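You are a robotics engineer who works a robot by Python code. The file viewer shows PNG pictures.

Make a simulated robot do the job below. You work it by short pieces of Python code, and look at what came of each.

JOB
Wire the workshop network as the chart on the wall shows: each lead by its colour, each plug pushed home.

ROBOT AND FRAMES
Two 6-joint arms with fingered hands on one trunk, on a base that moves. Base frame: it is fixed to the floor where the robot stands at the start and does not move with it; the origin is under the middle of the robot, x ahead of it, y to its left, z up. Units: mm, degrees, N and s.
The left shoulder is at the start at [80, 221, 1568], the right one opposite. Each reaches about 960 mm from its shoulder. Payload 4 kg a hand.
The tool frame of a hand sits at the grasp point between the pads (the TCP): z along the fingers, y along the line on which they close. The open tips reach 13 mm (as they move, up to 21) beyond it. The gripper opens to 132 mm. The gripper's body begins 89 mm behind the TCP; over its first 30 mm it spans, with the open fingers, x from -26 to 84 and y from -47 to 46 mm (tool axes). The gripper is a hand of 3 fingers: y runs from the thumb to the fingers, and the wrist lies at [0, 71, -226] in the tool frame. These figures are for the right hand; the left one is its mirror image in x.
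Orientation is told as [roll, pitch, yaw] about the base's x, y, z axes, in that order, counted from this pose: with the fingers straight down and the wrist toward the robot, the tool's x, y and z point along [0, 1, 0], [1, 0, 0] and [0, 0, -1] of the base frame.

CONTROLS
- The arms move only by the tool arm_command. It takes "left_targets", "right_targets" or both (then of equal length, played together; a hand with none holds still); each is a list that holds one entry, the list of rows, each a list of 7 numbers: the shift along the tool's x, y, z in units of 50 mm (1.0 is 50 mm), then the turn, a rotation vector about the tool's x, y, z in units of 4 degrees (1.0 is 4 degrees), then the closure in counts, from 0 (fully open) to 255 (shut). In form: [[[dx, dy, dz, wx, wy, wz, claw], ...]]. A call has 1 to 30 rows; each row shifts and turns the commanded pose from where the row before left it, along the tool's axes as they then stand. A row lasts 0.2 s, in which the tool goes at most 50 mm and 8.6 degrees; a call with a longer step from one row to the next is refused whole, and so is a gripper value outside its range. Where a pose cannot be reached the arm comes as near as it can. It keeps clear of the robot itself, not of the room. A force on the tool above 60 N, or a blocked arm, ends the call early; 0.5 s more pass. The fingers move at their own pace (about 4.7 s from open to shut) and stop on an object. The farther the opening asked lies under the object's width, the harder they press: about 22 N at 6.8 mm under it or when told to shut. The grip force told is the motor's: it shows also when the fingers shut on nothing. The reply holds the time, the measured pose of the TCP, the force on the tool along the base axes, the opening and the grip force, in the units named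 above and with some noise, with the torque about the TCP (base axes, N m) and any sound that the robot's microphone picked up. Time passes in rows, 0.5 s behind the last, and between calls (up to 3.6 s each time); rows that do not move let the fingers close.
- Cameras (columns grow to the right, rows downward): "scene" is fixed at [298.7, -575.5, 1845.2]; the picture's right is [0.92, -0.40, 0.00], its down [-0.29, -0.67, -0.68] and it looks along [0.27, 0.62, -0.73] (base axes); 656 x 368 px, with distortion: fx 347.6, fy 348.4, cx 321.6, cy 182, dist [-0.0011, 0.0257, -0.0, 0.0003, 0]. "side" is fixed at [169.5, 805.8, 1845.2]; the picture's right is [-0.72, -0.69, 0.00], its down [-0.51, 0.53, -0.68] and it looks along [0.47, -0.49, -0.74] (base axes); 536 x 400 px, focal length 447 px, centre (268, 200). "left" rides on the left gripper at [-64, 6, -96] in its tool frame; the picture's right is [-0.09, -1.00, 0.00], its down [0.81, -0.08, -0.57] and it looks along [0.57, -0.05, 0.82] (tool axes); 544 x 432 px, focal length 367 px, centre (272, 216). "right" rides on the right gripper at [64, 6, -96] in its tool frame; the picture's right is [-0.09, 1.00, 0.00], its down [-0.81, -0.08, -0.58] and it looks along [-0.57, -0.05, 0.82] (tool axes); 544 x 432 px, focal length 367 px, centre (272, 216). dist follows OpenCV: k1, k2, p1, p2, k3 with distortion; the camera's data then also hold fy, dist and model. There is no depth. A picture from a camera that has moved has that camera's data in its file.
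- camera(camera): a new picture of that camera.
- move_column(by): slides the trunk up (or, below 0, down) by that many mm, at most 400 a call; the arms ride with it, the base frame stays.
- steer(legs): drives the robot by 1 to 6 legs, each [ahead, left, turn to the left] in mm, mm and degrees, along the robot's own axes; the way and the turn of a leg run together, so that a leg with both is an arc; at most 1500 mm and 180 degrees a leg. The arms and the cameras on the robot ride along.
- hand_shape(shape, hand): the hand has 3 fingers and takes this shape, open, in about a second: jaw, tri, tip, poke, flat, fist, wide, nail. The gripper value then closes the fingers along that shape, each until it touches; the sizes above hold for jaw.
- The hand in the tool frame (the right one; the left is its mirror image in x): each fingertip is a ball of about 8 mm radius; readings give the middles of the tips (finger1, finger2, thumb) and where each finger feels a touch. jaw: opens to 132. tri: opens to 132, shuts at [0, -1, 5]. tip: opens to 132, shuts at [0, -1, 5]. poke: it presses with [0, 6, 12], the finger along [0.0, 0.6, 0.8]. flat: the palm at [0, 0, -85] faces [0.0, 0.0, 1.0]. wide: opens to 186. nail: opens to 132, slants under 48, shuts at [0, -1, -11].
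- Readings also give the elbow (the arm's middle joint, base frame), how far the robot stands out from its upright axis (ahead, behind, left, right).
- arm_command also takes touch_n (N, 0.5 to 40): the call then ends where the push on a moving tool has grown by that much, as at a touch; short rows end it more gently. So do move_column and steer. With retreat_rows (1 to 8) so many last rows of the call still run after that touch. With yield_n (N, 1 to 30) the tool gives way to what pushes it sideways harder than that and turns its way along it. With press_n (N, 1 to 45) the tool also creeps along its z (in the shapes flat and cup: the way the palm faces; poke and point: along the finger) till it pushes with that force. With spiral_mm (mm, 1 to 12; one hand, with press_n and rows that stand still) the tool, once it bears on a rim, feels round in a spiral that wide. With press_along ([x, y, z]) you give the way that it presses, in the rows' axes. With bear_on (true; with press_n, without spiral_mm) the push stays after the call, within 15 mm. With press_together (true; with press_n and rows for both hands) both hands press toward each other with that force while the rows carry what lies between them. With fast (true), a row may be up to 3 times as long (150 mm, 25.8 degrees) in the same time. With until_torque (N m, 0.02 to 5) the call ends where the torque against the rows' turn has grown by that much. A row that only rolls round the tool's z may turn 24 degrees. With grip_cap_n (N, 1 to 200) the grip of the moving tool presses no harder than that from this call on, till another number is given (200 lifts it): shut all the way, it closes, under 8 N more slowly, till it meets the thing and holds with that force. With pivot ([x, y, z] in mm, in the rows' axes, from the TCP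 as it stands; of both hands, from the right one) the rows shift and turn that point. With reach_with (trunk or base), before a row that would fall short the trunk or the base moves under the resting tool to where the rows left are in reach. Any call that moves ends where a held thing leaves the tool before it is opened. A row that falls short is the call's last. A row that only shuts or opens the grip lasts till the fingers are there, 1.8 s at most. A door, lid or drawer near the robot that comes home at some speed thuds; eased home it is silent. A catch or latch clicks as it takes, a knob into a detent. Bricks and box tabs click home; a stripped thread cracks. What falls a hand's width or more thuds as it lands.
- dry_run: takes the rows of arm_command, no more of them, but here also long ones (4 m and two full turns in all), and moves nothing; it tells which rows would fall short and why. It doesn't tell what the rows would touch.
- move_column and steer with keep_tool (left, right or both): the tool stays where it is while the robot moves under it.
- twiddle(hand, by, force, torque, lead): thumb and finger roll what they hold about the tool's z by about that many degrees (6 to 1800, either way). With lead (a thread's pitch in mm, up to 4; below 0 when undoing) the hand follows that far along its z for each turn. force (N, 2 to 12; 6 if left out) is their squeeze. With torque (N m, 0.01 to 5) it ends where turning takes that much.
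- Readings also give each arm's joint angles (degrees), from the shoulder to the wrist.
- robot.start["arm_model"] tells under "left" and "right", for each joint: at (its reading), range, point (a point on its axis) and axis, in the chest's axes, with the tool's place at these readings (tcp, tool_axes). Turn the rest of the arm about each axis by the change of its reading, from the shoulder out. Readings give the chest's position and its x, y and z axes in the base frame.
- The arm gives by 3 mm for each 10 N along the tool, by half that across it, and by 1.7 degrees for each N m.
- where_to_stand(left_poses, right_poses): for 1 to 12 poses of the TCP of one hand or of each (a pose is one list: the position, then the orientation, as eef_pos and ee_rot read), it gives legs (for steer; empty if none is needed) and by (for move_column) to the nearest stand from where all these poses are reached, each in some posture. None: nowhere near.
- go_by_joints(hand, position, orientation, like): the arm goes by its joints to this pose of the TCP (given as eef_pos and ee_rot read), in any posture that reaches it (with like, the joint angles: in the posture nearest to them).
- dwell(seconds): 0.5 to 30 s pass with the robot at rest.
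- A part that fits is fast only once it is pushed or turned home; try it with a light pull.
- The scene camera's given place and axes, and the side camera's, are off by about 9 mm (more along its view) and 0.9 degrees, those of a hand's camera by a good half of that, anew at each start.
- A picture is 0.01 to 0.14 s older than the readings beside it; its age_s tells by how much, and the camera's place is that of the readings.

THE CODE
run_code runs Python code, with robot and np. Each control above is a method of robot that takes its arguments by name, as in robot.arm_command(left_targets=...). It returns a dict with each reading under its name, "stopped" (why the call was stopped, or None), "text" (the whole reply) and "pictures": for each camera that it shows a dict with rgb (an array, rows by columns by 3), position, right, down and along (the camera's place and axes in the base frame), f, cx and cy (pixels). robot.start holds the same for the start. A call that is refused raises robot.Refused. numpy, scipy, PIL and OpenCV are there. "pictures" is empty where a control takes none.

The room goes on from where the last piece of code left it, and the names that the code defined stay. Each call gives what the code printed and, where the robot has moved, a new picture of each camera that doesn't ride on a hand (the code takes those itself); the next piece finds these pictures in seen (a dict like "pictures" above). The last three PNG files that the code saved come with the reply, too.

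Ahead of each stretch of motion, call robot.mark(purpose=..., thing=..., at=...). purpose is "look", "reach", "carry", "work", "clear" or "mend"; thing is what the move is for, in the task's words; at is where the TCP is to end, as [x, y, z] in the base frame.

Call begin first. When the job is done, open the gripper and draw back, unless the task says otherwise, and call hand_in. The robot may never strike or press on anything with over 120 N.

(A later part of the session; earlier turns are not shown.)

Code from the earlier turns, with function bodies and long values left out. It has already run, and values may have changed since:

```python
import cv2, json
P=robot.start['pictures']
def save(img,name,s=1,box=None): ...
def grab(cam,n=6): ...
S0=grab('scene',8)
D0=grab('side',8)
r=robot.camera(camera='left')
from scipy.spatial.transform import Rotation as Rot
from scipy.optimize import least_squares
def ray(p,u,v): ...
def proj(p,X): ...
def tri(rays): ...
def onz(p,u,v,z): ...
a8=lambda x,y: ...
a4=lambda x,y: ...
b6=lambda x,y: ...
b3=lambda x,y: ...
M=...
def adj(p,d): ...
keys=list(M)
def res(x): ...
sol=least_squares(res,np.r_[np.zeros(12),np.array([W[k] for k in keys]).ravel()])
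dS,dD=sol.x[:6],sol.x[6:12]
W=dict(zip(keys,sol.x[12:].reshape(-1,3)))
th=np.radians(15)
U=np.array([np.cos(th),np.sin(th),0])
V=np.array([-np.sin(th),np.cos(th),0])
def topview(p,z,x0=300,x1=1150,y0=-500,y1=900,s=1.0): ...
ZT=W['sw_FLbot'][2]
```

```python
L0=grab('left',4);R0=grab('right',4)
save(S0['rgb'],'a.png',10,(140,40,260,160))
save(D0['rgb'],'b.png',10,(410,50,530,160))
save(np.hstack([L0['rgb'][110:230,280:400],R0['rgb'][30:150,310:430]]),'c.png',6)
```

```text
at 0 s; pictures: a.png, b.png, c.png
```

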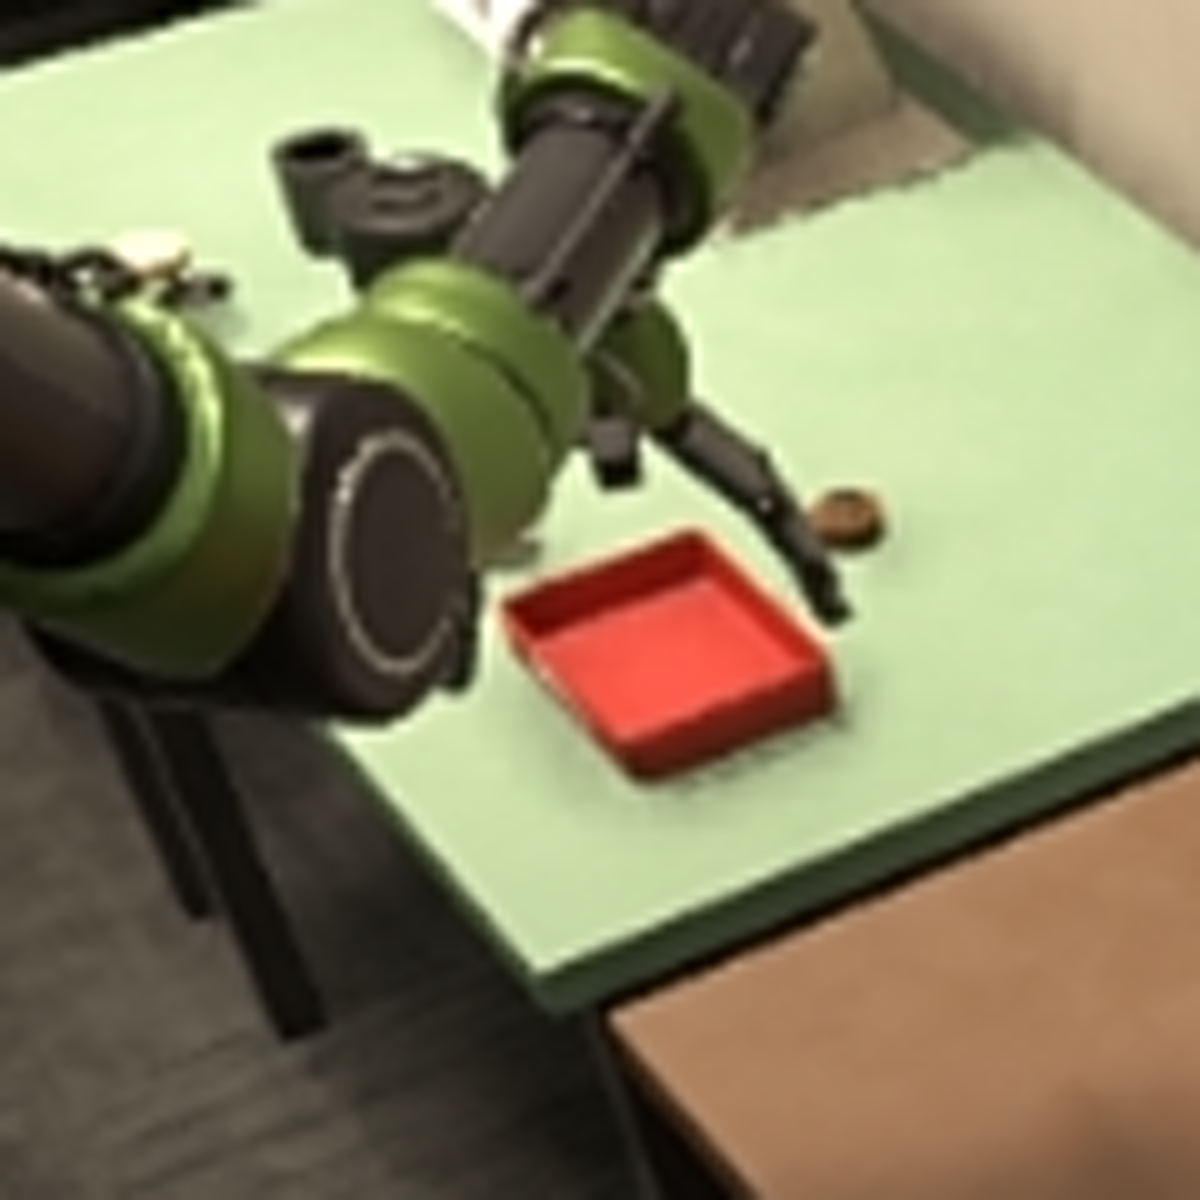

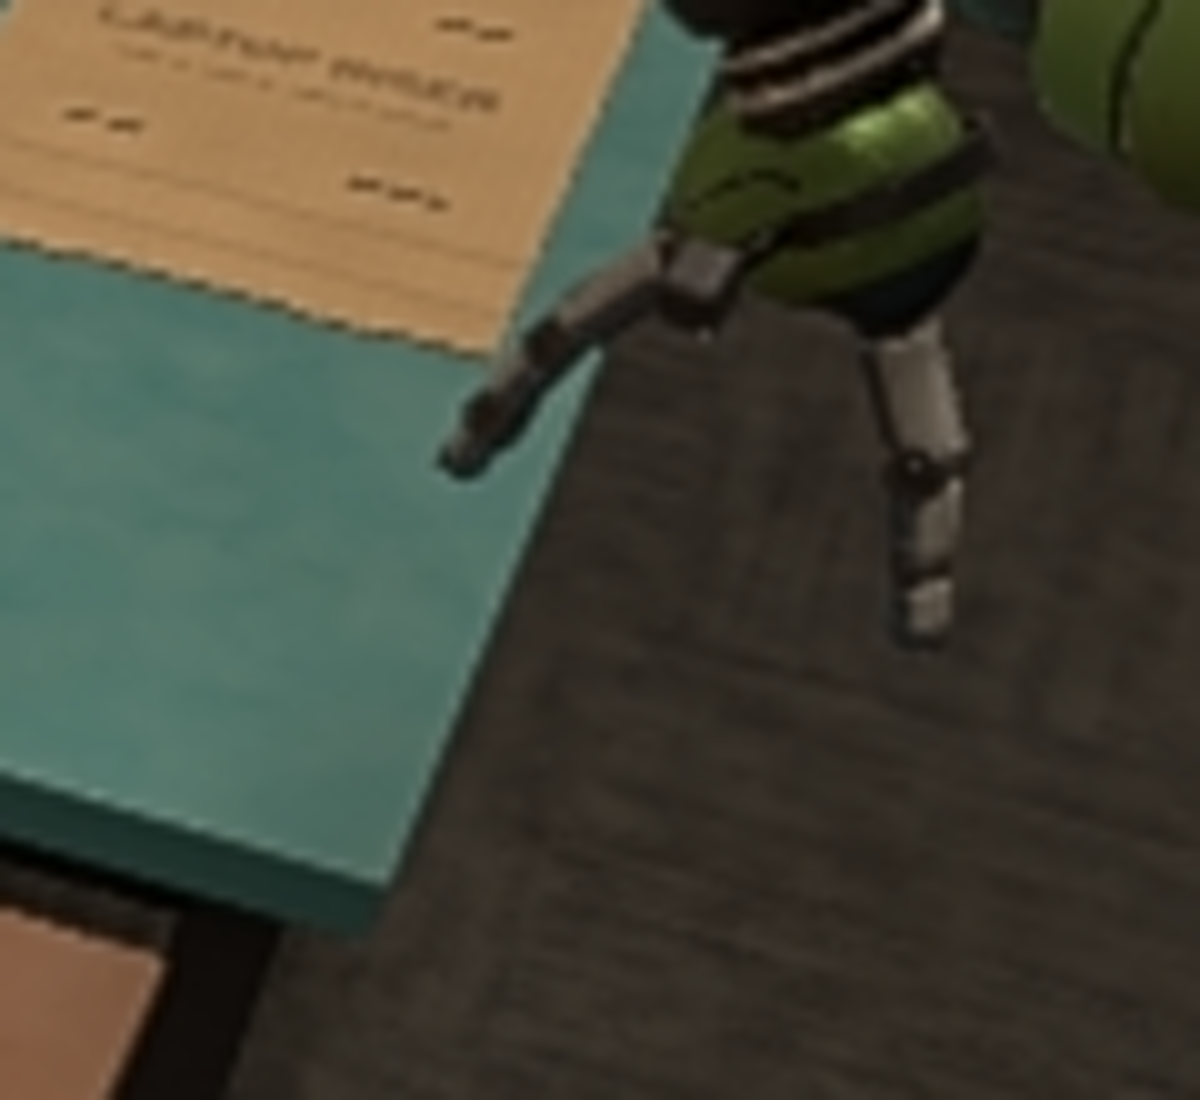

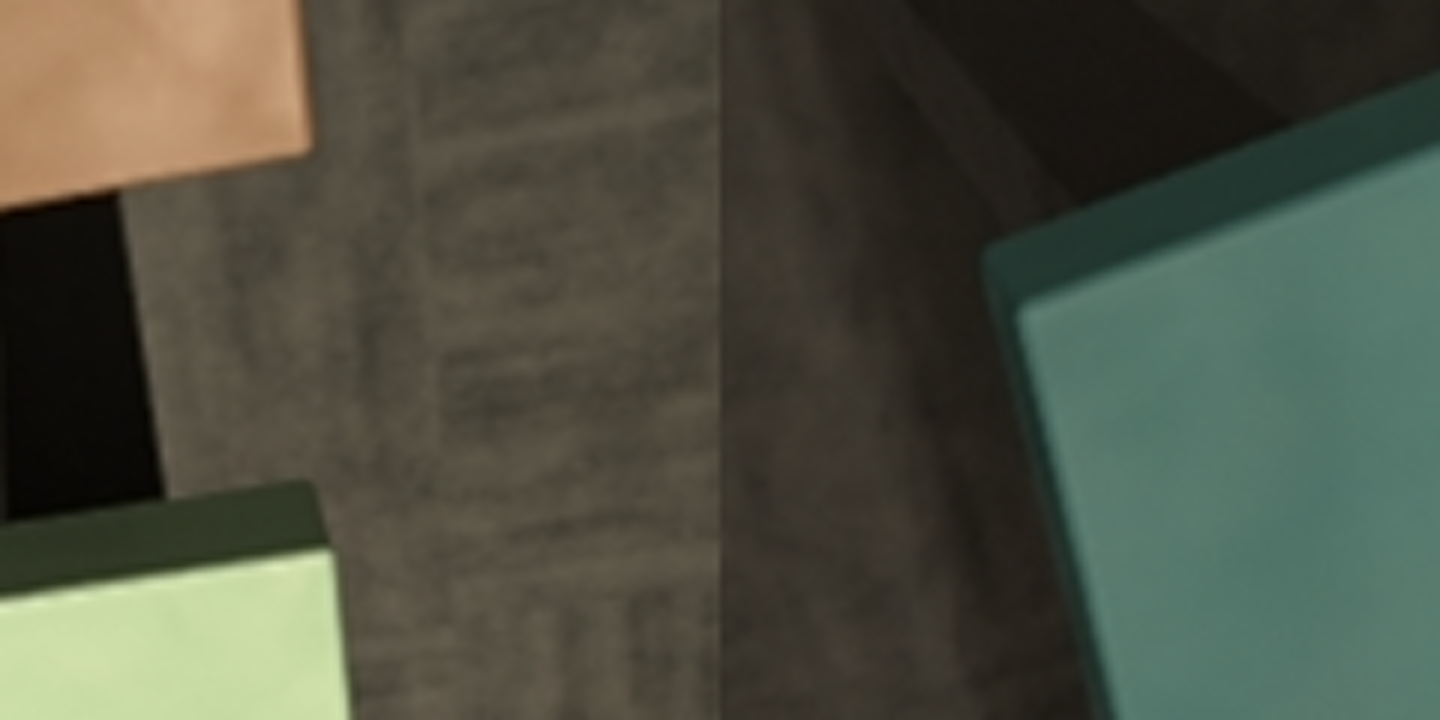

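```python
OB={k:{'S':a,'D':b} for k,(a,b) in M.items()}
OB['tab_FL']={'S':(140+60.8,40+101.7),'L':(280+313/6,110+152/6)}
OB['green']={'S':(140+53.6,40+97.6),'L':(280+331/6,110+548/6)}
OB['teal']={'D':(410+39.0,50+88.6),'R':(310+(1017-720)/6,30+310/6)}
OB['tab_FR']={'D':(410+16.8,50+96.0)}
OB['wheel']={'S':(140+84.5,40+51.0),'L':(246/1.5,545/1.5)}
keys=list(OB)
known=[('D',np.array([510.9-75.5,-558,985.7-4.4]),(410+92.2,50+62.3)),('D',np.array([510.9+73.8,-558.2+12.4,985.7-4.9]),(410+46.4,50+45.7)),('S',np.array([311.8+73.4,715.1-12.2,1035.3-5.4]),(140+83.2,40+60.6))]
def res(x):
    C={'S':adj(S0,x[:6]),'D':adj(D0,x[6:12]),'L':adj(L0,x[12:18]),'R':adj(R0,x[18:24])};X=dict(zip(keys,x[24:].reshape(-1,3)))
    r=[x[:3]/7,x[3:6]/.55,x[6:9]/7,x[9:12]/.55,x[12:15]/3.5,x[15:18]/.3,x[18:21]/3.5,x[21:24]/.3]
    for k in keys:
        w=.9 if 'tip' in k else .4
        for c,uv in OB[k].items(): r.append((proj(C[c],X[k])-uv)/w)
    for c,Y,uv in known: r.append((proj(C[c],Y)-uv)/.7)
    for g in (['WAN','LAN','UPLINK','DATA','P3','POE','NET'],['rt_FRbot','sw_FRbot','sw_FLbot','fs_FLbot','fs_FRbot','tab_BR','tab_FL','tab_FR'],[k for k in keys if k.startswith('rt') and 'top' in k],[k for k in keys if k.startswith('sw') and 'top' in k],[k for k in keys if k.startswith('fs') and 'top' in k],[k for k in keys if 'tip' in k]):
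        z=np.array([X[k][2] for k in g]); r.append((z-z.mean())/.5)
    return np.concatenate(r)
W0=dict(W);W0.update(tab_FL=[200,780,800],green=[200,830,800],teal=[590,-500,800],tab_FR=[590,-450,800],wheel=[400,1100,800])
sol=least_squares(res,np.r_[np.zeros(24),np.array([W0[k] for k in keys],float).ravel()])
dS,dD=sol.x[:6],sol.x[6:12];print(sol.x[:24].reshape(4,6),sol.cost)
W=dict(zip(keys,sol.x[24:].reshape(-1,3)))
for k in keys: print(k,W[k],round(W[k]@U,1),round(W[k]@V,1))
ZT=W['sw_FLbot'][2]
save(topview(adj(S0,dS),ZT+3),'a.png')
print('base corner',[onz(adj(D0,dD),*b3(*q),300) for q in[(1582,1166),(1420,1055),(1230,1120)]])
```

```text
[[ 4.65 -5.89  2.7   0.36  0.57  1.1 ]
 [-6.02 -5.26 -8.02  0.   -0.23 -0.26]
 [-0.79 -0.92 -2.09 -0.2   0.1   0.05]
 [-5.6  -1.02 -0.82 -0.03  0.22 -0.07]] 33.87703742084224
rt_FLtop [670.95 726.37 899.12] 836.1 528.0
rt_FRtop [716.77 565.04 899.15] 838.6 360.3
rt_BRtop [840.44 598.08 899.18] 966.6 360.2
rt_BLtop [794.37 760.82 899.27] 964.2 529.3
rt_FRbot [716.37 564.7  799.14] 838.1 360.1
WAN [681.57 683.74 846.93] 835.3 484.0
LAN [703.21 606.82 846.94] 836.3 404.1
sw_FLtop [740.59 480.07 899.24] 839.6 272.0
sw_FRtop [816.06 212.94 899.19] 843.4 -5.5
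sw_BRtop [947.72 248.62 899.24] 979.8 -5.1
sw_BLtop [871.92 516.8  899.26] 976.0 273.5
sw_FRbot [815.12 215.11 799.02] 843.0 -3.2
sw_FLbot [740.89 478.85 799.16] 839.6 270.8
UPLINK [749.94 442.54 846.92] 838.9 233.4
DATA [768.39 378.42 846.95] 840.2 166.7
P3 [786.26 314.18 846.95] 840.8 100.0
POE [804.77 249.21 846.97] 841.8 32.4
fs_FLtop [839.92 132.82 962.82] 845.7 -89.1
fs_FRtop [879.28  -3.66 962.61] 848.4 -231.1
fs_BRtop [1057.22   44.58  962.71] 1032.7 -230.6
fs_BLtop [1018.68  186.25  962.7 ] 1032.2 -83.7
fs_FLbot [838.86 135.93 799.4 ] 845.5 -85.8
fs_FRbot [878.35  -5.41 799.34] 847.0 -232.6
ap_FLtop [901.3  -85.02 896.74] 848.6 -315.4
ap_FRtop [ 932.71 -206.75  899.67] 847.4 -441.1
NET [ 915.43 -147.48  846.82] 846.1 -379.4
tab_BR [1182.54 -309.45  799.32] 1062.2 -605.0
blueA_tip [534.03 375.55 806.64] 613.0 224.5
blueB_tip [495.52 386.34 806.67] 578.6 244.9
redA_tip [597.74 312.62 806.65] 658.3 147.3
redB_tip [560.38 295.74 806.66] 617.8 140.6
yelA_tip [ 792.27 -361.89  806.68] 671.6 -554.6
yelB_tip [ 751.43 -368.5   806.66] 630.5 -550.4
tab_FL [247.79 783.22 799.24] 442.1 692.4
green [219.34 882.23 757.54] 440.2 795.4
teal [ 571.23 -584.33  782.57] 400.5 -712.3
tab_FR [ 600.79 -470.54  799.23] 458.5 -610.0
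wheel [ 442.19 1208.8   773.56] 740.0 1053.2
base corner [array([ -80.42, -200.69,  300.  ]), array([ 110.98, -196.59,  300.  ]), array([232.72,  26.4 , 300.  ])]
at 0 s; pictures: a.png
```

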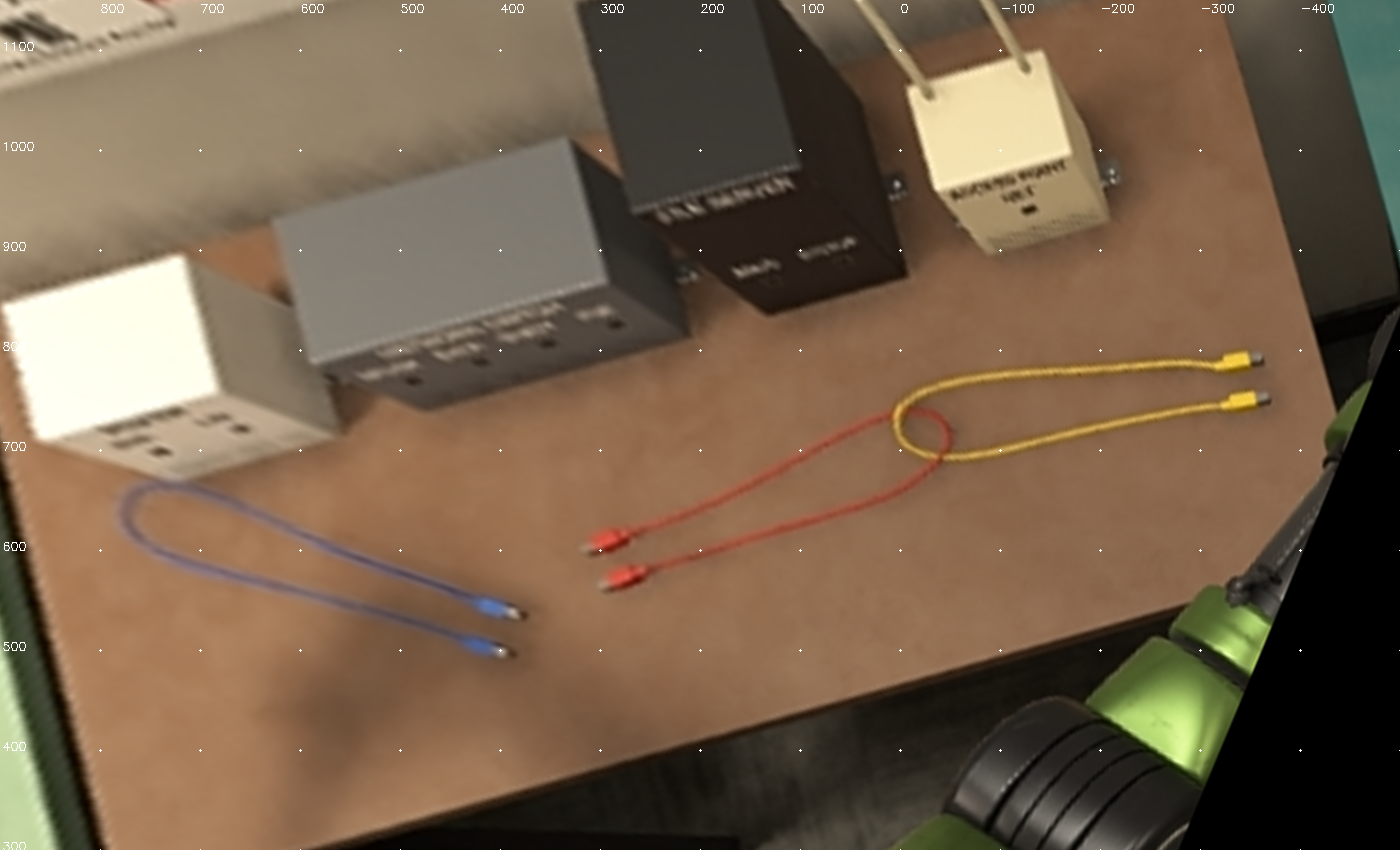

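```python
th=np.radians(15.7);U=np.array([np.cos(th),np.sin(th),0]);V=np.array([-np.sin(th),np.cos(th),0]);Z=np.array([0,0,1.])
uvz=lambda X:np.array([X@U,X@V,X[2]])
xyz=lambda u,v,z:u*U+v*V+z*Z
AM=robot.start['arm_model']
R00=np.array([[0,1,0],[1,0,0],[0,0,-1.]]).T
def rpy2R(r): return Rot.from_euler('xyz',r,degrees=True).as_matrix()@R00
def R2rpy(R): return Rot.from_matrix(R@R00.T).as_euler('xyz',degrees=True)
def rod(a,t):
    K=np.array([[0,-a[2],a[1]],[a[2],0,-a[0]],[-a[1],a[0],0]]);return np.eye(3)+np.sin(t)*K+(1-np.cos(t))*K@K
JI=[0,1,3,4,5,6]
def fk(h,q,pts=False):
    m=AM[h];R=np.eye(3);t=np.zeros(3);PP=[]
    for i,j in enumerate(JI):
        a=np.array(m['axis'][j]);a=a/np.linalg.norm(a);p=np.array(m['point'][j])
        PP.append(R@p+t)
        Ri=rod(a,np.radians(q[i]-m['at'][j])); t=R@(p-Ri@p)+t; R=R@Ri
    o=(R@np.array(m['tcp'])+t,R@np.array(m['tool_axes']).T)
    return o+(PP,) if pts else o
LIM=np.array([AM['left']['range'][j] for j in JI])
def chest(bx,by,hd,z): 
    Rz=rod(Z,np.radians(hd)); return np.array([bx,by,z])+Rz@[5.,0,0],Rz
def ik(h,p,R,ch,q0,lim=False):
    pc=ch[1].T@(p-ch[0]);Rc=ch[1].T@R
    def f(q):
        a,b=fk(h,q);return np.r_[a-pc,300*Rot.from_matrix(b@Rc.T).as_rotvec()]
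    s=least_squares(f,q0,method='lm',max_nfev=300)
    return s.x,np.linalg.norm(s.fun)
def margin(q): return min(np.min(q-LIM[:,0]),np.min(LIM[:,1]-q))
def toolR(h,ang,tilt=0,flip=False):
    # plug nose along heading ang; camera behind; tilt>0: fingers lean toward the nose
    n=np.array([np.cos(np.radians(ang)),np.sin(np.radians(ang)),0]);t=np.radians(tilt)
    z=-Z*np.cos(t)+n*np.sin(t); f=n*np.cos(t)+Z*np.sin(t)
    x=-f if (h=='right')!=flip else f
    return np.c_[x,np.cross(z,x),z]
def iks(h,p,R,ch):
    out=[]
    for q0 in ([0,40,50,80,-70,80],[0,40,50,-80,-70,-80],[0,40,50,80,70,-80],[0,40,50,-80,70,80]):
        q,e=ik(h,p,R,ch,np.array(q0,float));q=(q+180)%360-180
        if e<1 and not any(np.abs(q-o).max()<1 for o in out): out.append(q)
    return out
T={'yelA':([791,-337,807],-84),'yelB':([750,-342,807],-83),'redA':([608,290,807],107),'redB':([570,274,807],108),'blueA':([540,405,807],-107),'blueB':([502,415,807],-107)}
for k in['LAN','UPLINK','DATA','POE','NET']: T[k]=(W[k]-25*U,15.7)
T['BACKUP']=(xyz(816,-205,847),15.7)
for k in W: print(k,uvz(W[k]),end='; ')
print()
for h in('left','right'):
    print(h,[np.round(p) for p in fk(h,np.zeros(6),True)[2]],fk(h,np.zeros(6)))
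    for k,(p,a) in T.items():
        print(h,k,[ (np.round(q).astype(int).tolist(),int(margin(q))) for q in iks(h,np.array(p,float),toolR(h,a),chest(0,0,0,1350))])
```

```text
rt_FLtop [842.47 517.72 899.12]; rt_FRtop [842.93 350.   899.15]; rt_BRtop [970.93 348.34 899.18]; rt_BLtop [970.62 517.48 899.27]; rt_FRbot [842.45 349.79 799.14]; WAN [841.16 473.79 846.93]; LAN [841.18 393.89 846.94]; sw_FLtop [842.87 261.75 899.24]; sw_FRtop [843.24 -15.83 899.19]; sw_BRtop [979.64 -17.11 899.24]; sw_BLtop [979.23 261.58 899.26]; sw_FRbot [842.92 -13.49 799.02]; sw_FLbot [842.82 260.5  799.16]; UPLINK [841.72 223.09 846.92]; DATA [842.13 156.37 846.95]; P3 [841.94  89.69 846.95]; POE [842.18  22.14 846.97]; fs_FLtop [844.52 -99.42 962.82]; fs_FRtop [ 845.48 -241.46  962.61]; fs_BRtop [1029.85 -243.16  962.71]; fs_BLtop [1031.07  -96.35  962.7 ]; fs_FLbot [844.34 -96.14 799.4 ]; fs_FRbot [ 844.11 -242.89  799.34]; ap_FLtop [ 844.67 -325.74  896.74]; ap_FRtop [ 841.97 -451.43  899.67]; NET [ 841.37 -389.69  846.82]; tab_BR [1054.68 -617.9   799.32]; blueA_tip [615.73 217.03 806.64]; blueB_tip [581.58 237.84 806.67]; redA_tip [660.04 139.21 806.65]; redB_tip [619.5  133.06 806.66]; yelA_tip [ 664.79 -562.78  806.68]; yelB_tip [ 623.68 -558.08  806.66]; tab_FL [450.48 686.94 799.24]; green [449.89 789.96 757.54]; teal [ 391.8  -717.1   782.57]; tab_FR [ 451.05 -615.56  799.23]; wheel [ 752.79 1044.04  773.56]; 
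left [array([ 76., 220., 104.]), array([ 76., 220.,   0.]), array([ 115.,  220., -374.]), array([  77.,  220., -484.]), array([  78.,  221., -717.]), array([  78.,  221., -787.])] (array([ 169.23,  220.61, -934.57]), array([[-0.  ,  0.76,  0.64],
       [ 1.  , -0.  ,  0.  ],
       [ 0.  ,  0.64, -0.76]]))
left yelA []
left yelB []
left redA [([9, 38, 51, 7, -128, 11], -13), ([9, 38, 51, -173, 128, -169], -13)]
left redB [([8, 29, 65, 9, -134, 14], -18), ([8, 29, 65, -171, 134, -166], -18)]
left blueA [([28, 10, 94, 28, -75, 135], 37), ([28, 10, 94, -152, 75, -45], 11)]
left blueB [([31, 5, 100, 29, -78, 132], 37), ([31, 5, 100, -151, 78, -48], 13)]
left LAN []
left UPLINK []
left DATA []
left POE []
left NET []
left BACKUP []
right [array([  76., -222.,  104.]), array([  76., -221.,    0.]), array([ 115., -221., -375.]), array([  77., -221., -484.]), array([  78., -221., -717.]), array([  78., -221., -787.])] (array([ 169.38, -221.17, -934.83]), array([[ 0.  ,  0.76,  0.64],
       [ 1.  , -0.  ,  0.  ],
       [ 0.  ,  0.64, -0.76]]))
right yelA []
right yelB []
right redA []
right redB [([-48, 48, 33, -26, -48, -138], 30), ([-48, 67, -9, -41, -29, -118], -10)]
right blueA []
right blueB []
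right LAN []
right UPLINK []
right DATA []
right POE []
right NET []
right BACKUP []
at 0 s; pictures: none, as the robot has not moved
```

```python
def show(bu,bv,hd,z,L):
    b=xyz(bu,bv,0);ch=chest(b[0],b[1],hd,z);print('stand',bu,bv,hd,z)
    for h,k in L:
        p,a=T[k] if isinstance(k,str) else k
        s=iks(h,np.array(p,float),toolR(h,a),ch)
        print('  ',h,k,[(np.round(q).astype(int).tolist(),int(margin(q)),int(fk(h,q,True)[2][2][2]+z)) for q in s if q[4]<0 and q[2]>10])
L2=[('left','yelA'),('left',(xyz(700,-200,920),-50)),('left',(xyz(640,-440,807),-80)),('left','UPLINK'),('left','LAN'),('right','redB'),('right','NET')]
show(190,-190,15.7,1320,L2)
show(190,-190,15.7,1290,L2)
L1=[('right','redA'),('right','redB'),('right','POE'),('right','NET'),('right','blueA'),('right','blueB'),('right',(xyz(700,200,880),-35)),('right',(xyz(700,0,880),-55)),('right','DATA'),('right','BACKUP')]
show(190,100,15.7,1320,L1)
show(190,160,15.7,1400,L1)
```

```text
stand 190 -190 15.7 1320
   left yelA [([-59, 50, 34, -34, -60, -119], 31, 1108)]
   left (array([728.  ,  -3.12, 920.  ]), -50) [([-35, 17, 109, -34, -101, -135], 13, 974)]
   left (array([ 735.19, -250.4 ,  807.  ]), -80) [([-57, 28, 73, -31, -76, -127], 39, 1006)]
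   left UPLINK [([13, 30, 76, -39, -94, -110], 20, 1014)]
   left LAN [([28, 41, 57, -35, -79, -117], 36, 1062)]
   right redB [([-62, 35, 61, -35, -76, -118], 39, 1034)]
   right NET [([-10, 29, 78, -42, -109, -94], 6, 1010)]
stand 190 -190 15.7 1290
   left yelA [([-59, 48, 42, -32, -66, -123], 40, 1068)]
   left (array([728.  ,  -3.12, 920.  ]), -50) [([-35, 20, 111, -35, -105, -137], 10, 950)]
   left (array([ 735.19, -250.4 ,  807.  ]), -80) [([-57, 28, 77, -31, -80, -130], 35, 978)]
   left UPLINK [([13, 31, 80, -39, -98, -113], 17, 988)]
   left LAN [([28, 41, 61, -35, -83, -120], 32, 1034)]
   right redB [([-62, 35, 66, -34, -80, -121], 35, 1005)]
   right NET [([-10, 30, 81, -43, -112, -97], 2, 984)]
stand 190 100 15.7 1320
   right redA [([-36, 4, 106, -22, -77, -147], 25, 948)]
   right redB [([-39, -1, 112, -23, -78, -145], 26, 944)]
   right POE [([-21, 35, 68, -41, -114, -82], 1, 1033)]
   right NET [([20, 33, 70, -37, -88, -114], 26, 1028)]
   right blueA [([-38, 24, 79, 41, -112, 84], 2, 993)]
   right blueB [([-42, 22, 82, 42, -110, 88], 4, 987)]
   right (array([619.76, 381.96, 880.  ]), -35) [([-37, 39, 66, -2, -145, -4], -29, 1053)]
   right (array([673.88, 189.42, 880.  ]), -55) []
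   right DATA [([-33, 48, 44, -36, -112, -65], 3, 1098)]
   right BACKUP [([1, 27, 80, -41, -102, -103], 12, 1005)]
stand 190 160 15.7 1400
   right redA [([-29, -3, 100, -19, -62, -149], 22, 1024)]
   right redB [([-31, -8, 106, -20, -63, -148], 24, 1023)]
   right POE [([-16, 31, 61, -39, -102, -79], 13, 1097)]
   right NET [([25, 39, 48, -38, -71, -108], 43, 1131)]
   right blueA [([-33, 18, 74, 38, -108, 72], 7, 1055)]
   right blueB [([-37, 15, 78, 39, -106, 76], 9, 1048)]
   right (array([619.76, 381.96, 880.  ]), -35) [([-32, 31, 66, -6, -137, -10], -21, 1100)]
   right (array([673.88, 189.42, 880.  ]), -55) [([-10, 19, 84, -10, -143, -16], -28, 1059)]
   right DATA [([-28, 43, 40, -35, -102, -64], 13, 1150)]
   right BACKUP [([8, 27, 67, -40, -88, -99], 26, 1084)]
at 0 s; pictures: none, as the robot has not moved
```

```python
from scipy.spatial.transform import Slerp
from scipy.interpolate import PchipInterpolator
ST=dict(robot.start); CL={'left':0,'right':0}
def upd(r):
    for k,v in r.items():
        if k!='pictures': ST[k]=v
    return r
def pose(h): return np.array(ST[h+'_eef_pos'],float),rpy2R(ST[h+'_ee_rot'])
def curch(): return np.array(ST['chest position'],float),np.array(ST['chest axes'],float).T
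def curq(h): return np.array(ST[h+'_joint angles'],float)[JI]
def path(h,wps,vm=40,wm=7,n=None,ease=True,start=None):
    wps=[start or pose(h)]+list(wps)
    Pp=np.array([w[0] for w in wps],float);Rs=Rot.from_matrix([w[1] for w in wps])
    d=[max(np.linalg.norm(Pp[i+1]-Pp[i])/vm,np.degrees((Rs[i].inv()*Rs[i+1]).magnitude())/wm,1e-3) for i in range(len(wps)-1)]
    s=np.r_[0,np.cumsum(d)]
    if n is None: n=int(np.ceil(s[-1]))+(2 if ease else 0)
    w=np.ones(n)
    if ease and n>=5: w[[0,-1]]=.35;w[[1,-2]]=.72
    elif ease and n>=3: w[[0,-1]]=.5
    t=np.clip(np.r_[0,np.cumsum(w)]/w.sum()*s[-1],0,s[-1])
    return list(zip(PchipInterpolator(s,Pp)(t),Slerp(s,Rs)(t).as_matrix()))
def rows(pt,claw):
    out=[]
    for i in range(1,len(pt)):
        (p0,R0_),(p1,R1)=pt[i-1],pt[i]
        c=claw[i-1] if hasattr(claw,'__len__') else claw
        out.append([*map(float,R0_.T@(p1-p0)/50),*map(float,np.degrees(Rot.from_matrix(R0_.T@R1).as_rotvec())/4),float(c)])
    return out
def check(h,pt,ch=None,q=None,verbose=False):
    ch=ch or curch(); q=curq(h) if q is None else q; Q=[];E=[]
    for p,R in pt:
        q,e=ik(h,p,R,ch,q);Q.append(q);E.append(e)
        if verbose: print(uvz(p),R2rpy(R),q,round(e,1))
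    Q=np.array(Q);st=max(np.linalg.norm(pt[i][0]-pt[i-1][0]) for i in range(1,len(pt)))
    print(h,'rows',len(pt)-1,'maxstep %.0f'%st,'min margin %.1f'%min(margin(q) for q in Q),'err %.1f'%max(E),'end',np.round(Q[-1]),'max dq',np.round(np.abs(np.diff(Q,axis=0)).max(0)))
    return Q
def rep(h):
    p,R=pose(h)
    print('t',ST['time'],'stopped',ST['stopped'],'| uvz',uvz(p),'rpy',ST[h+'_ee_rot'],'F(uvz)',uvz(np.array(ST[h+'_contact_force'])),'w',ST[h+'_width'],'g',ST[h+'_gripper_force'],'tips',ST[h+'_fingertips'],'q',curq(h))
    for k in ST:
        if k not in robot.start and k in LAST: print('   ',k,ST[k])
def run(h,pt,claw=None,**kw):
    global LAST
    if claw is None: claw=CL[h]
    rw=rows(pt,claw);CL[h]=rw[-1][-1]
    LAST=upd(robot.arm_command(**{h+'_targets':[rw]},**kw));rep(h);return LAST
pl=path('left',[(np.array([480,300,1050.]),rpy2R([0,0,-90]))],n=20)
pr=path('right',[(np.array([430,-400,986.]),rpy2R([0,0,118]))],n=20)
Ql=check('left',pl);Qr=check('right',pr)
check('right',[pr[-1]]*2,chest(0,0,0,1340),Qr[-1])
print(robot.dry_run(left_targets=[rows(pl,0)],right_targets=[rows(pr,0)])['text'])
show(190,-210,15.7,1340,L2)
```

```text
left rows 20 maxstep 25 min margin 1.2 err 0.0 end [   1.    4.  106.  -42. -104. -104.] max dq [4. 3. 5. 1. 1. 4.]
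right rows 20 maxstep 10 min margin 1.4 err 0.0 end [  21.   -7.  107.  -27.  -70. -136.] max dq [1. 3. 6. 3. 3. 6.]
right rows 1 maxstep 0 min margin 8.8 err 0.0 end [  20.    8.  132.  -27. -106. -154.] max dq [0. 0. 0. 0. 0. 0.]
every row is in reach
left fingertips at the last pose, as now bent (base frame): [[468.0, 227.0, 1045.0], [492.0, 227.0, 1045.0], [480.0, 376.0, 1046.0]]
right fingertips at the last pose, as now bent (base frame): [[384.0, -341.0, 981.0], [405.0, -330.0, 981.0], [464.0, -467.0, 982.0]]
stand 190 -210 15.7 1340
   left yelA [([-59, 45, 39, -34, -60, -120], 37, 1103)]
   left (array([728.  ,  -3.12, 920.  ]), -50) [([-33, 14, 109, -33, -98, -135], 16, 986)]
   left (array([ 735.19, -250.4 ,  807.  ]), -80) [([-56, 25, 75, -31, -74, -128], 41, 1015)]
   left UPLINK [([15, 30, 72, -38, -90, -109], 24, 1035)]
   left LAN [([30, 43, 49, -36, -74, -115], 41, 1094)]
   right redB [([-62, 39, 51, -36, -71, -114], 43, 1072)]
   right NET [([-12, 29, 74, -41, -108, -90], 7, 1030)]
at 0 s; pictures: scene, side
```

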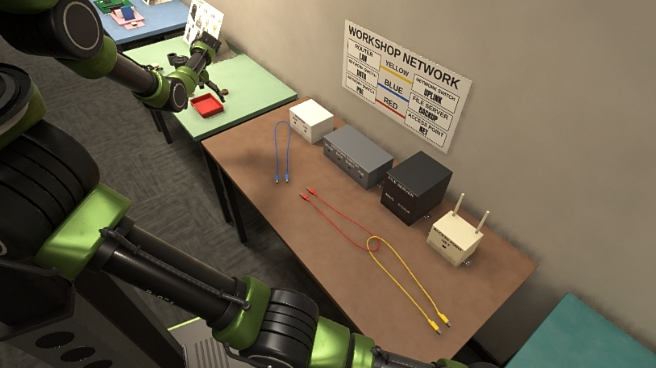

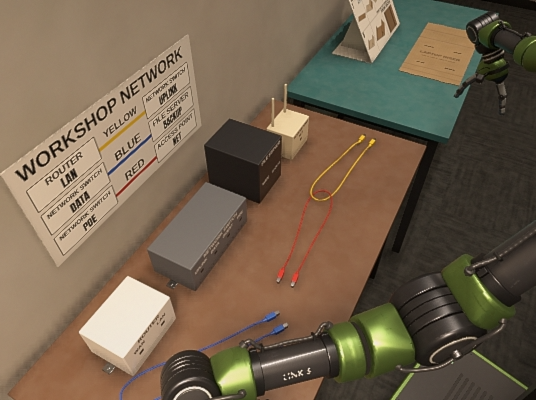

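```python
pl=path('left',[(np.array([480,300,1040.]),rpy2R([0,0,-90]))],n=17)
pr=path('right',[(np.array([390,-620,986.]),rpy2R([0,0,80]))],n=17,ease=False)
pl=path('left',[pl[-1]],n=19);pr=path('right',[pr[-1]],n=19)
Ql=check('left',pl);Qr=check('right',pr)
check('right',[pr[-1]]*2,chest(0,0,0,1340),Qr[-1])
robot.mark(purpose='reach',thing='yellow lead, first plug',at=[791,-337,812])
LAST=upd(robot.arm_command(left_targets=[rows(pl,0)],right_targets=[rows(pr,0)]))
print(LAST['text'])
VIEWS={}
def shot(name,h,n=5):
    ps=[robot.camera(camera=h)['pictures'][h] for i in range(n)]
    p=dict(ps[-1]);p['f32']=np.mean([q['rgb'].astype(np.float32) for q in ps],0);p['rgb']=np.clip(p['f32']+.5,0,255).astype(np.uint8)
    for k in('position','right','down','along'): p[k]=np.mean([q[k] for q in ps],0)
    p['sd']=np.std([q['position'] for q in ps],0)
    p['hand']=h;p['tool']=pose(h);p['tips']=np.array(ST[h+'_fingertips']);VIEWS[name]=p;return p
p=shot('l1','left');print(p['sd'],p['position']);save(p['rgb'],'a.png',2.5)
```

```text
left rows 19 maxstep 26 min margin 1.3 err 0.0 end [   1.    4.  104.  -41. -103. -103.] max dq [4. 3. 6. 1. 1. 4.]
right rows 19 maxstep 8 min margin 2.0 err 0.0 end [  46.   12.   85.  -33.  -74. -123.] max dq [1. 2. 4. 3. 3. 5.]
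right rows 1 maxstep 0 min margin 11.3 err 0.0 end [  46.   23.  109.  -33. -104. -142.] max dq [0. 0. 0. 0. 0. 0.]
time: 5.0
left_eef_pos: [479.8, 300.4, 1039.3]
left_ee_rot: [0.0, 0.1, -90.0]
left_contact_force: [-0.3, 0.2, -0.1]
left_wrist_torque: [-0.03, -0.02, 0.01]
left_width: 131.8
left_gripper_force: 0.0
left_shape: jaw
left_fingertips: [[-12.2, 73.4, 5.4], [12.2, 74.2, 5.7], [0.4, -74.8, 4.7]]
left_joint angles: [1.5, 3.5, 0.0, 104.6, -41.1, -102.8, -102.9]
left_elbow: [139.9, 222.7, 1198.2]
right_eef_pos: [389.3, -621.9, 985.8]
right_ee_rot: [-0.1, 0.0, 80.1]
right_contact_force: [-1.1, 0.1, -0.3]
right_wrist_torque: [0.01, 0.02, -0.01]
right_width: 131.9
right_gripper_force: 0.1
right_shape: jaw
right_fingertips: [[12.4, 73.8, 4.9], [-12.9, 74.0, 4.3], [0.2, -75.5, 4.4]]
right_joint angles: [46.0, 11.9, 0.0, 85.1, -32.7, -73.5, -123.1]
right_elbow: [158.4, -300.5, 1210.3]
left joints allow a turn about the tool's z of: [70.0, -20.0]
right joints allow a turn about the tool's z of: [70.0, -40.0]
trunk travel left (down, up): [-820.0, 20.0]
robot x, y, heading: [-3.8, -0.7, 0.0]
stands out: [527.0, 290.0, 387.0, 708.0]
chest position: [3.0, -0.1, 1566.8]
chest axes: [[1.0, 0.0, -0.002], [0.0, 1.0, 0.0007], [0.002, -0.0007, 1.0]]
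[0. 0. 0.] [ 417.1  294.5 1136.3]
at 5 s; pictures: scene, side, a.png
```

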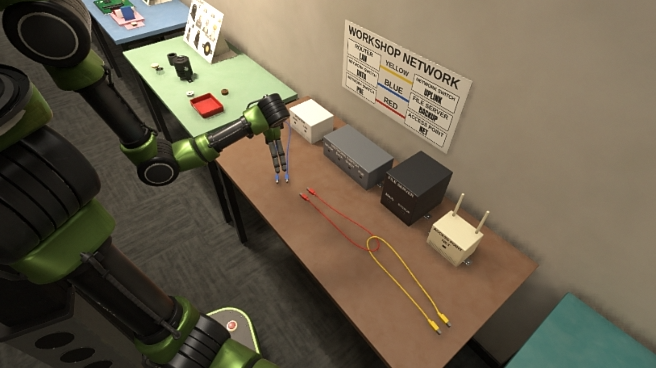

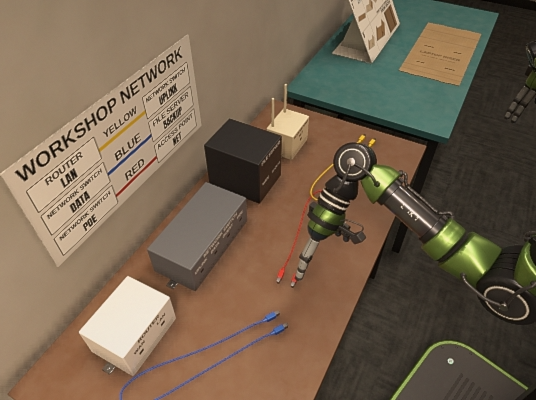

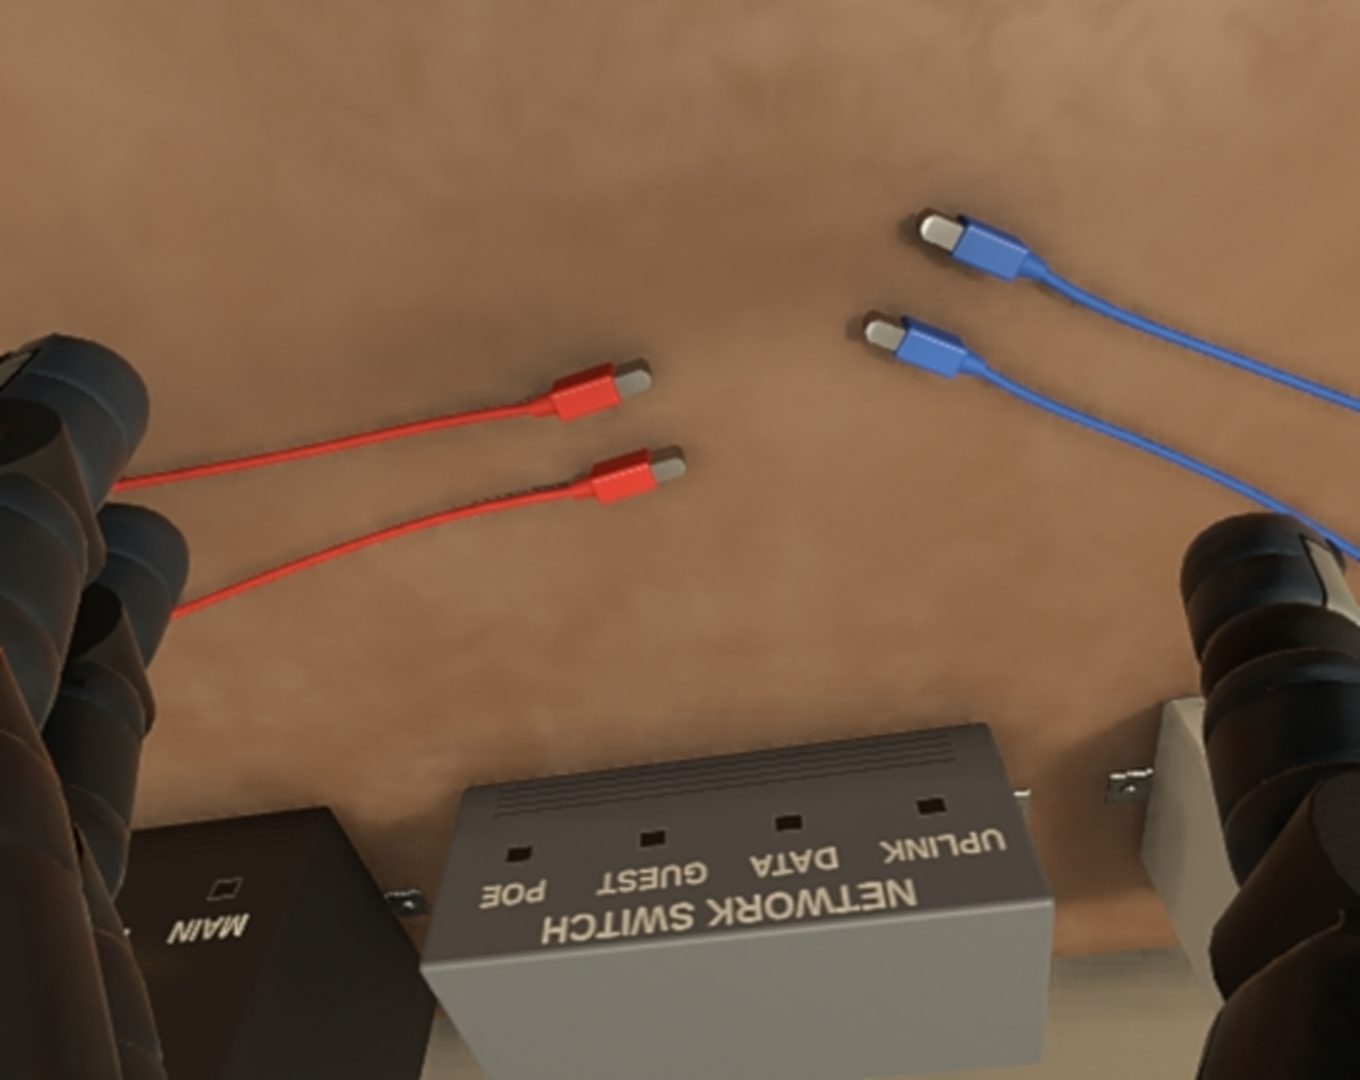

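```python
print([uvz(onz(adj(D0,dD),437,343,z)) for z in(200,300,400)],[uvz(onz(adj(S0,dS),243,312,z)) for z in(200,300,400)])
robot.mark(purpose='reach',thing='yellow lead, first plug',at=[791,-337,812])
LAST=upd(robot.steer(legs=[[221,-182,15.7]]))
print(LAST['text'])
p=shot('l2','left');save(p['rgb'],'a.png',2.5)
```

```text
[array([ 162.84, -251.01,  200.  ]), array([ 175.74, -191.31,  300.  ]), array([ 188.64, -131.61,  400.  ])] [array([246.56, 142.98, 200.  ]), array([239.77,  95.36, 300.  ]), array([232.98,  47.74, 400.  ])]
time: 7.8
left_eef_pos: [626.1, 269.2, 1040.3]
left_ee_rot: [0.0, 0.0, -74.3]
left_contact_force: [-0.6, 0.2, -0.1]
left_wrist_torque: [-0.01, -0.01, 0.01]
left_width: 131.8
left_gripper_force: 0.1
left_shape: jaw
left_fingertips: [[-12.2, 73.4, 5.4], [12.2, 74.2, 5.7], [0.4, -74.8, 4.7]]
left_joint angles: [1.4, 3.5, 0.0, 104.7, -41.1, -102.8, -102.8]
left_elbow: [321.9, 103.5, 1197.1]
right_eef_pos: [787.0, -641.8, 986.7]
right_ee_rot: [-0.1, 0.1, 95.7]
right_contact_force: [0.0, 0.1, 0.4]
right_wrist_torque: [0.01, 0.01, 0.01]
right_width: 131.9
right_gripper_force: 0.1
right_shape: jaw
right_fingertips: [[12.4, 73.8, 4.9], [-12.9, 74.0, 4.3], [0.2, -75.5, 4.4]]
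right_joint angles: [46.0, 11.8, 0.0, 85.3, -32.7, -73.6, -123.2]
right_elbow: [481.2, -398.9, 1206.8]
trunk travel left (down, up): [-820.0, 20.0]
robot x, y, heading: [243.9, -149.0, 15.8]
stands out: [526.0, 290.0, 387.0, 707.0]
chest position: [248.2, -150.2, 1567.0]
chest axes: [[0.9625, 0.2713, -0.0013], [-0.2713, 0.9625, 0.0004], [0.0013, 0.0, 1.0]]
at 8 s; pictures: scene, side, a.png
```

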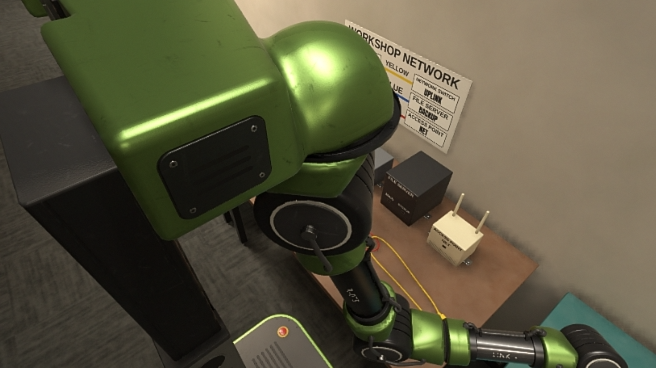

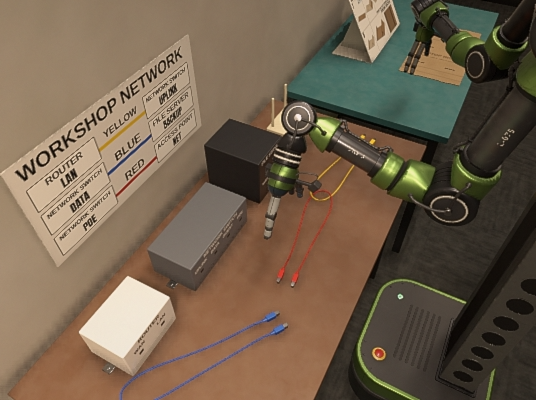

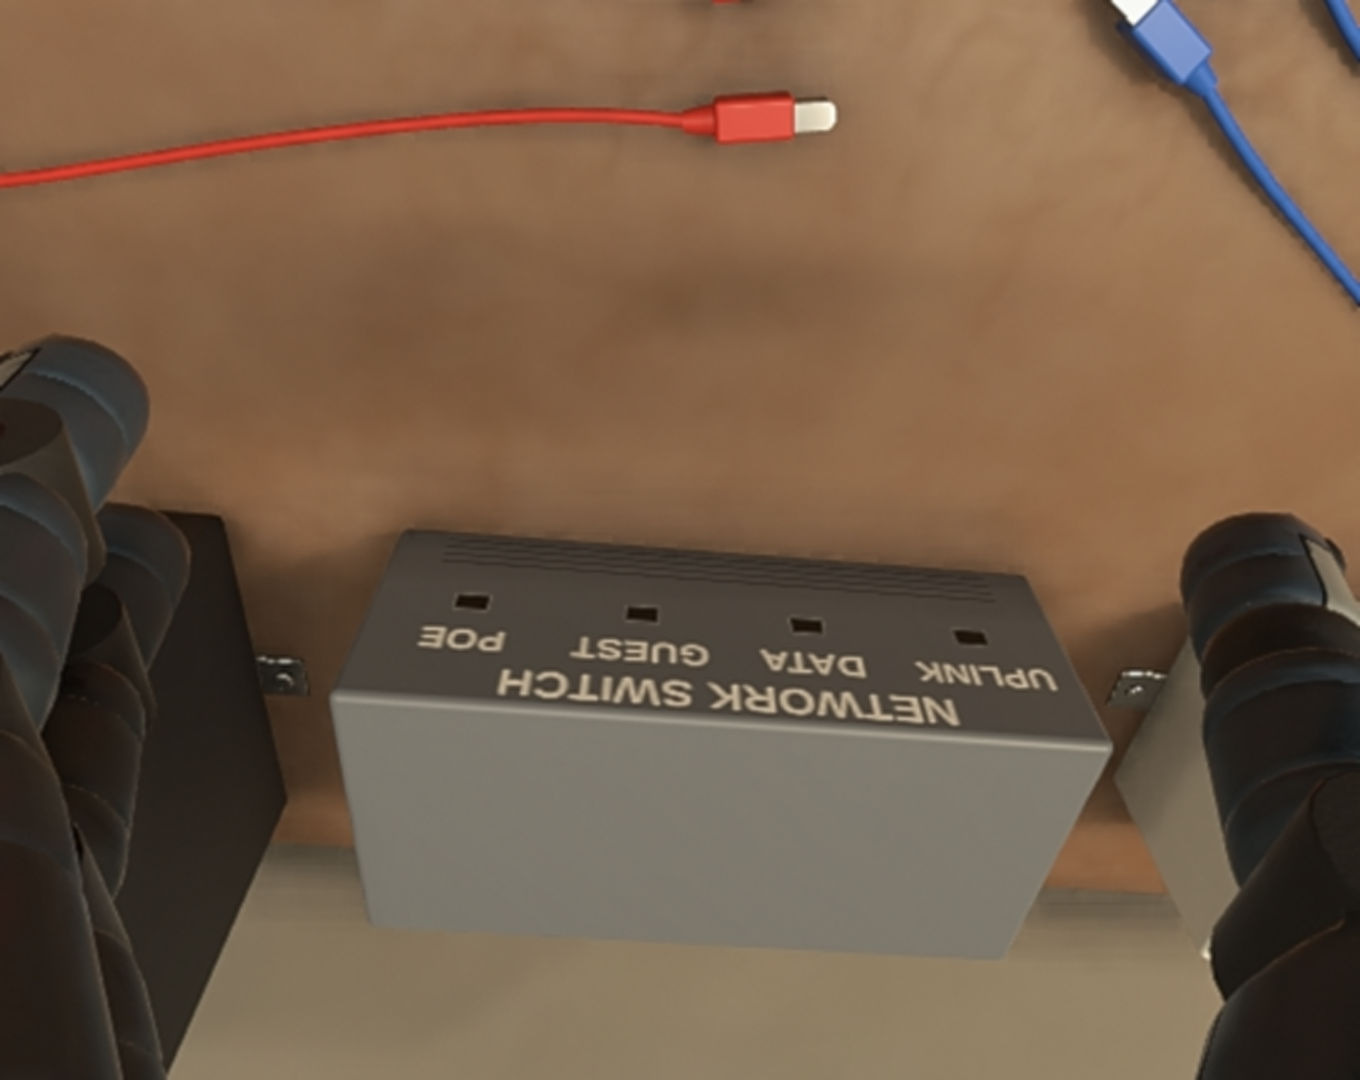

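```python
pl=path('left',[(xyz(670,-200,960),rpy2R([0,0,-125]))])
Q=check('left',pl);c=curch();check('left',[pl[-1]]*2,(c[0]-[0,0,222],c[1]),Q[-1])
robot.mark(purpose='reach',thing='yellow lead, first plug',at=[791,-337,812])
if min(margin(q) for q in Q)>3:
    run('left',pl)
    p=shot('l3','left');save(p['rgb'],'a.png',2.5)
    LAST=upd(robot.move_column(by=-222,keep_tool='both'));print(LAST['text'])
    p=shot('l4','left')
```

```text
left rows 10 maxstep 37 min margin 12.2 err 0.0 end [ -37.    7.   87.  -39.  -84. -103.] max dq [5. 2. 3. 0. 3. 0.]
left rows 1 maxstep 0 min margin 3.1 err 0.0 end [ -37.   16.  114.  -42. -112. -127.] max dq [0. 0. 0. 0. 0. 0.]
t 11.1 stopped None | uvz [ 669.91 -197.65  959.  ] rpy [0.0, 0.0, -124.9] F(uvz) [-0.29  0.08  0.7 ] w 131.8 g 0.0 tips [[-12.2, 73.4, 5.4], [12.2, 74.2, 5.7], [0.4, -74.8, 4.7]] q [ -36.8    6.1   88.1  -38.8  -84.3 -103.4]
    left joints allow a turn about the tool's z of [60.0, -50.0]
time: 14.8
left_eef_pos: [698.7, -8.5, 961.8]
left_ee_rot: [0.0, 0.0, -124.9]
left_contact_force: [-0.2, 0.1, -0.8]
left_wrist_torque: [0.0, -0.02, -0.01]
left_width: 131.8
left_gripper_force: 0.0
left_shape: jaw
left_fingertips: [[-12.2, 73.4, 5.4], [12.2, 74.2, 5.7], [0.4, -74.8, 4.7]]
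left_joint angles: [-36.8, 15.2, 0.0, 115.0, -42.3, -112.0, -126.7]
left_elbow: [388.0, 33.5, 1000.0]
right_eef_pos: [786.7, -642.0, 987.6]
right_ee_rot: [-0.1, 0.1, 95.7]
right_contact_force: [-0.4, -1.4, 0.4]
right_wrist_torque: [-0.02, -0.01, 0.07]
right_width: 131.9
right_gripper_force: 0.0
right_shape: jaw
right_fingertips: [[12.4, 73.8, 4.9], [-12.9, 74.0, 4.3], [0.2, -75.5, 4.4]]
right_joint angles: [46.0, 22.2, 0.0, 109.6, -32.2, -103.0, -141.5]
right_elbow: [534.2, -428.2, 1013.4]
trunk travel left (down, up): [-598.0, 242.0]
robot x, y, heading: [243.8, -149.0, 15.8]
stands out: [547.0, 290.0, 319.0, 708.0]
chest position: [249.0, -150.1, 1347.7]
chest axes: [[0.9625, 0.2714, -0.0022], [-0.2714, 0.9625, 0.0015], [0.0025, -0.0009, 1.0]]
at 15 s; pictures: scene, side, a.png
```

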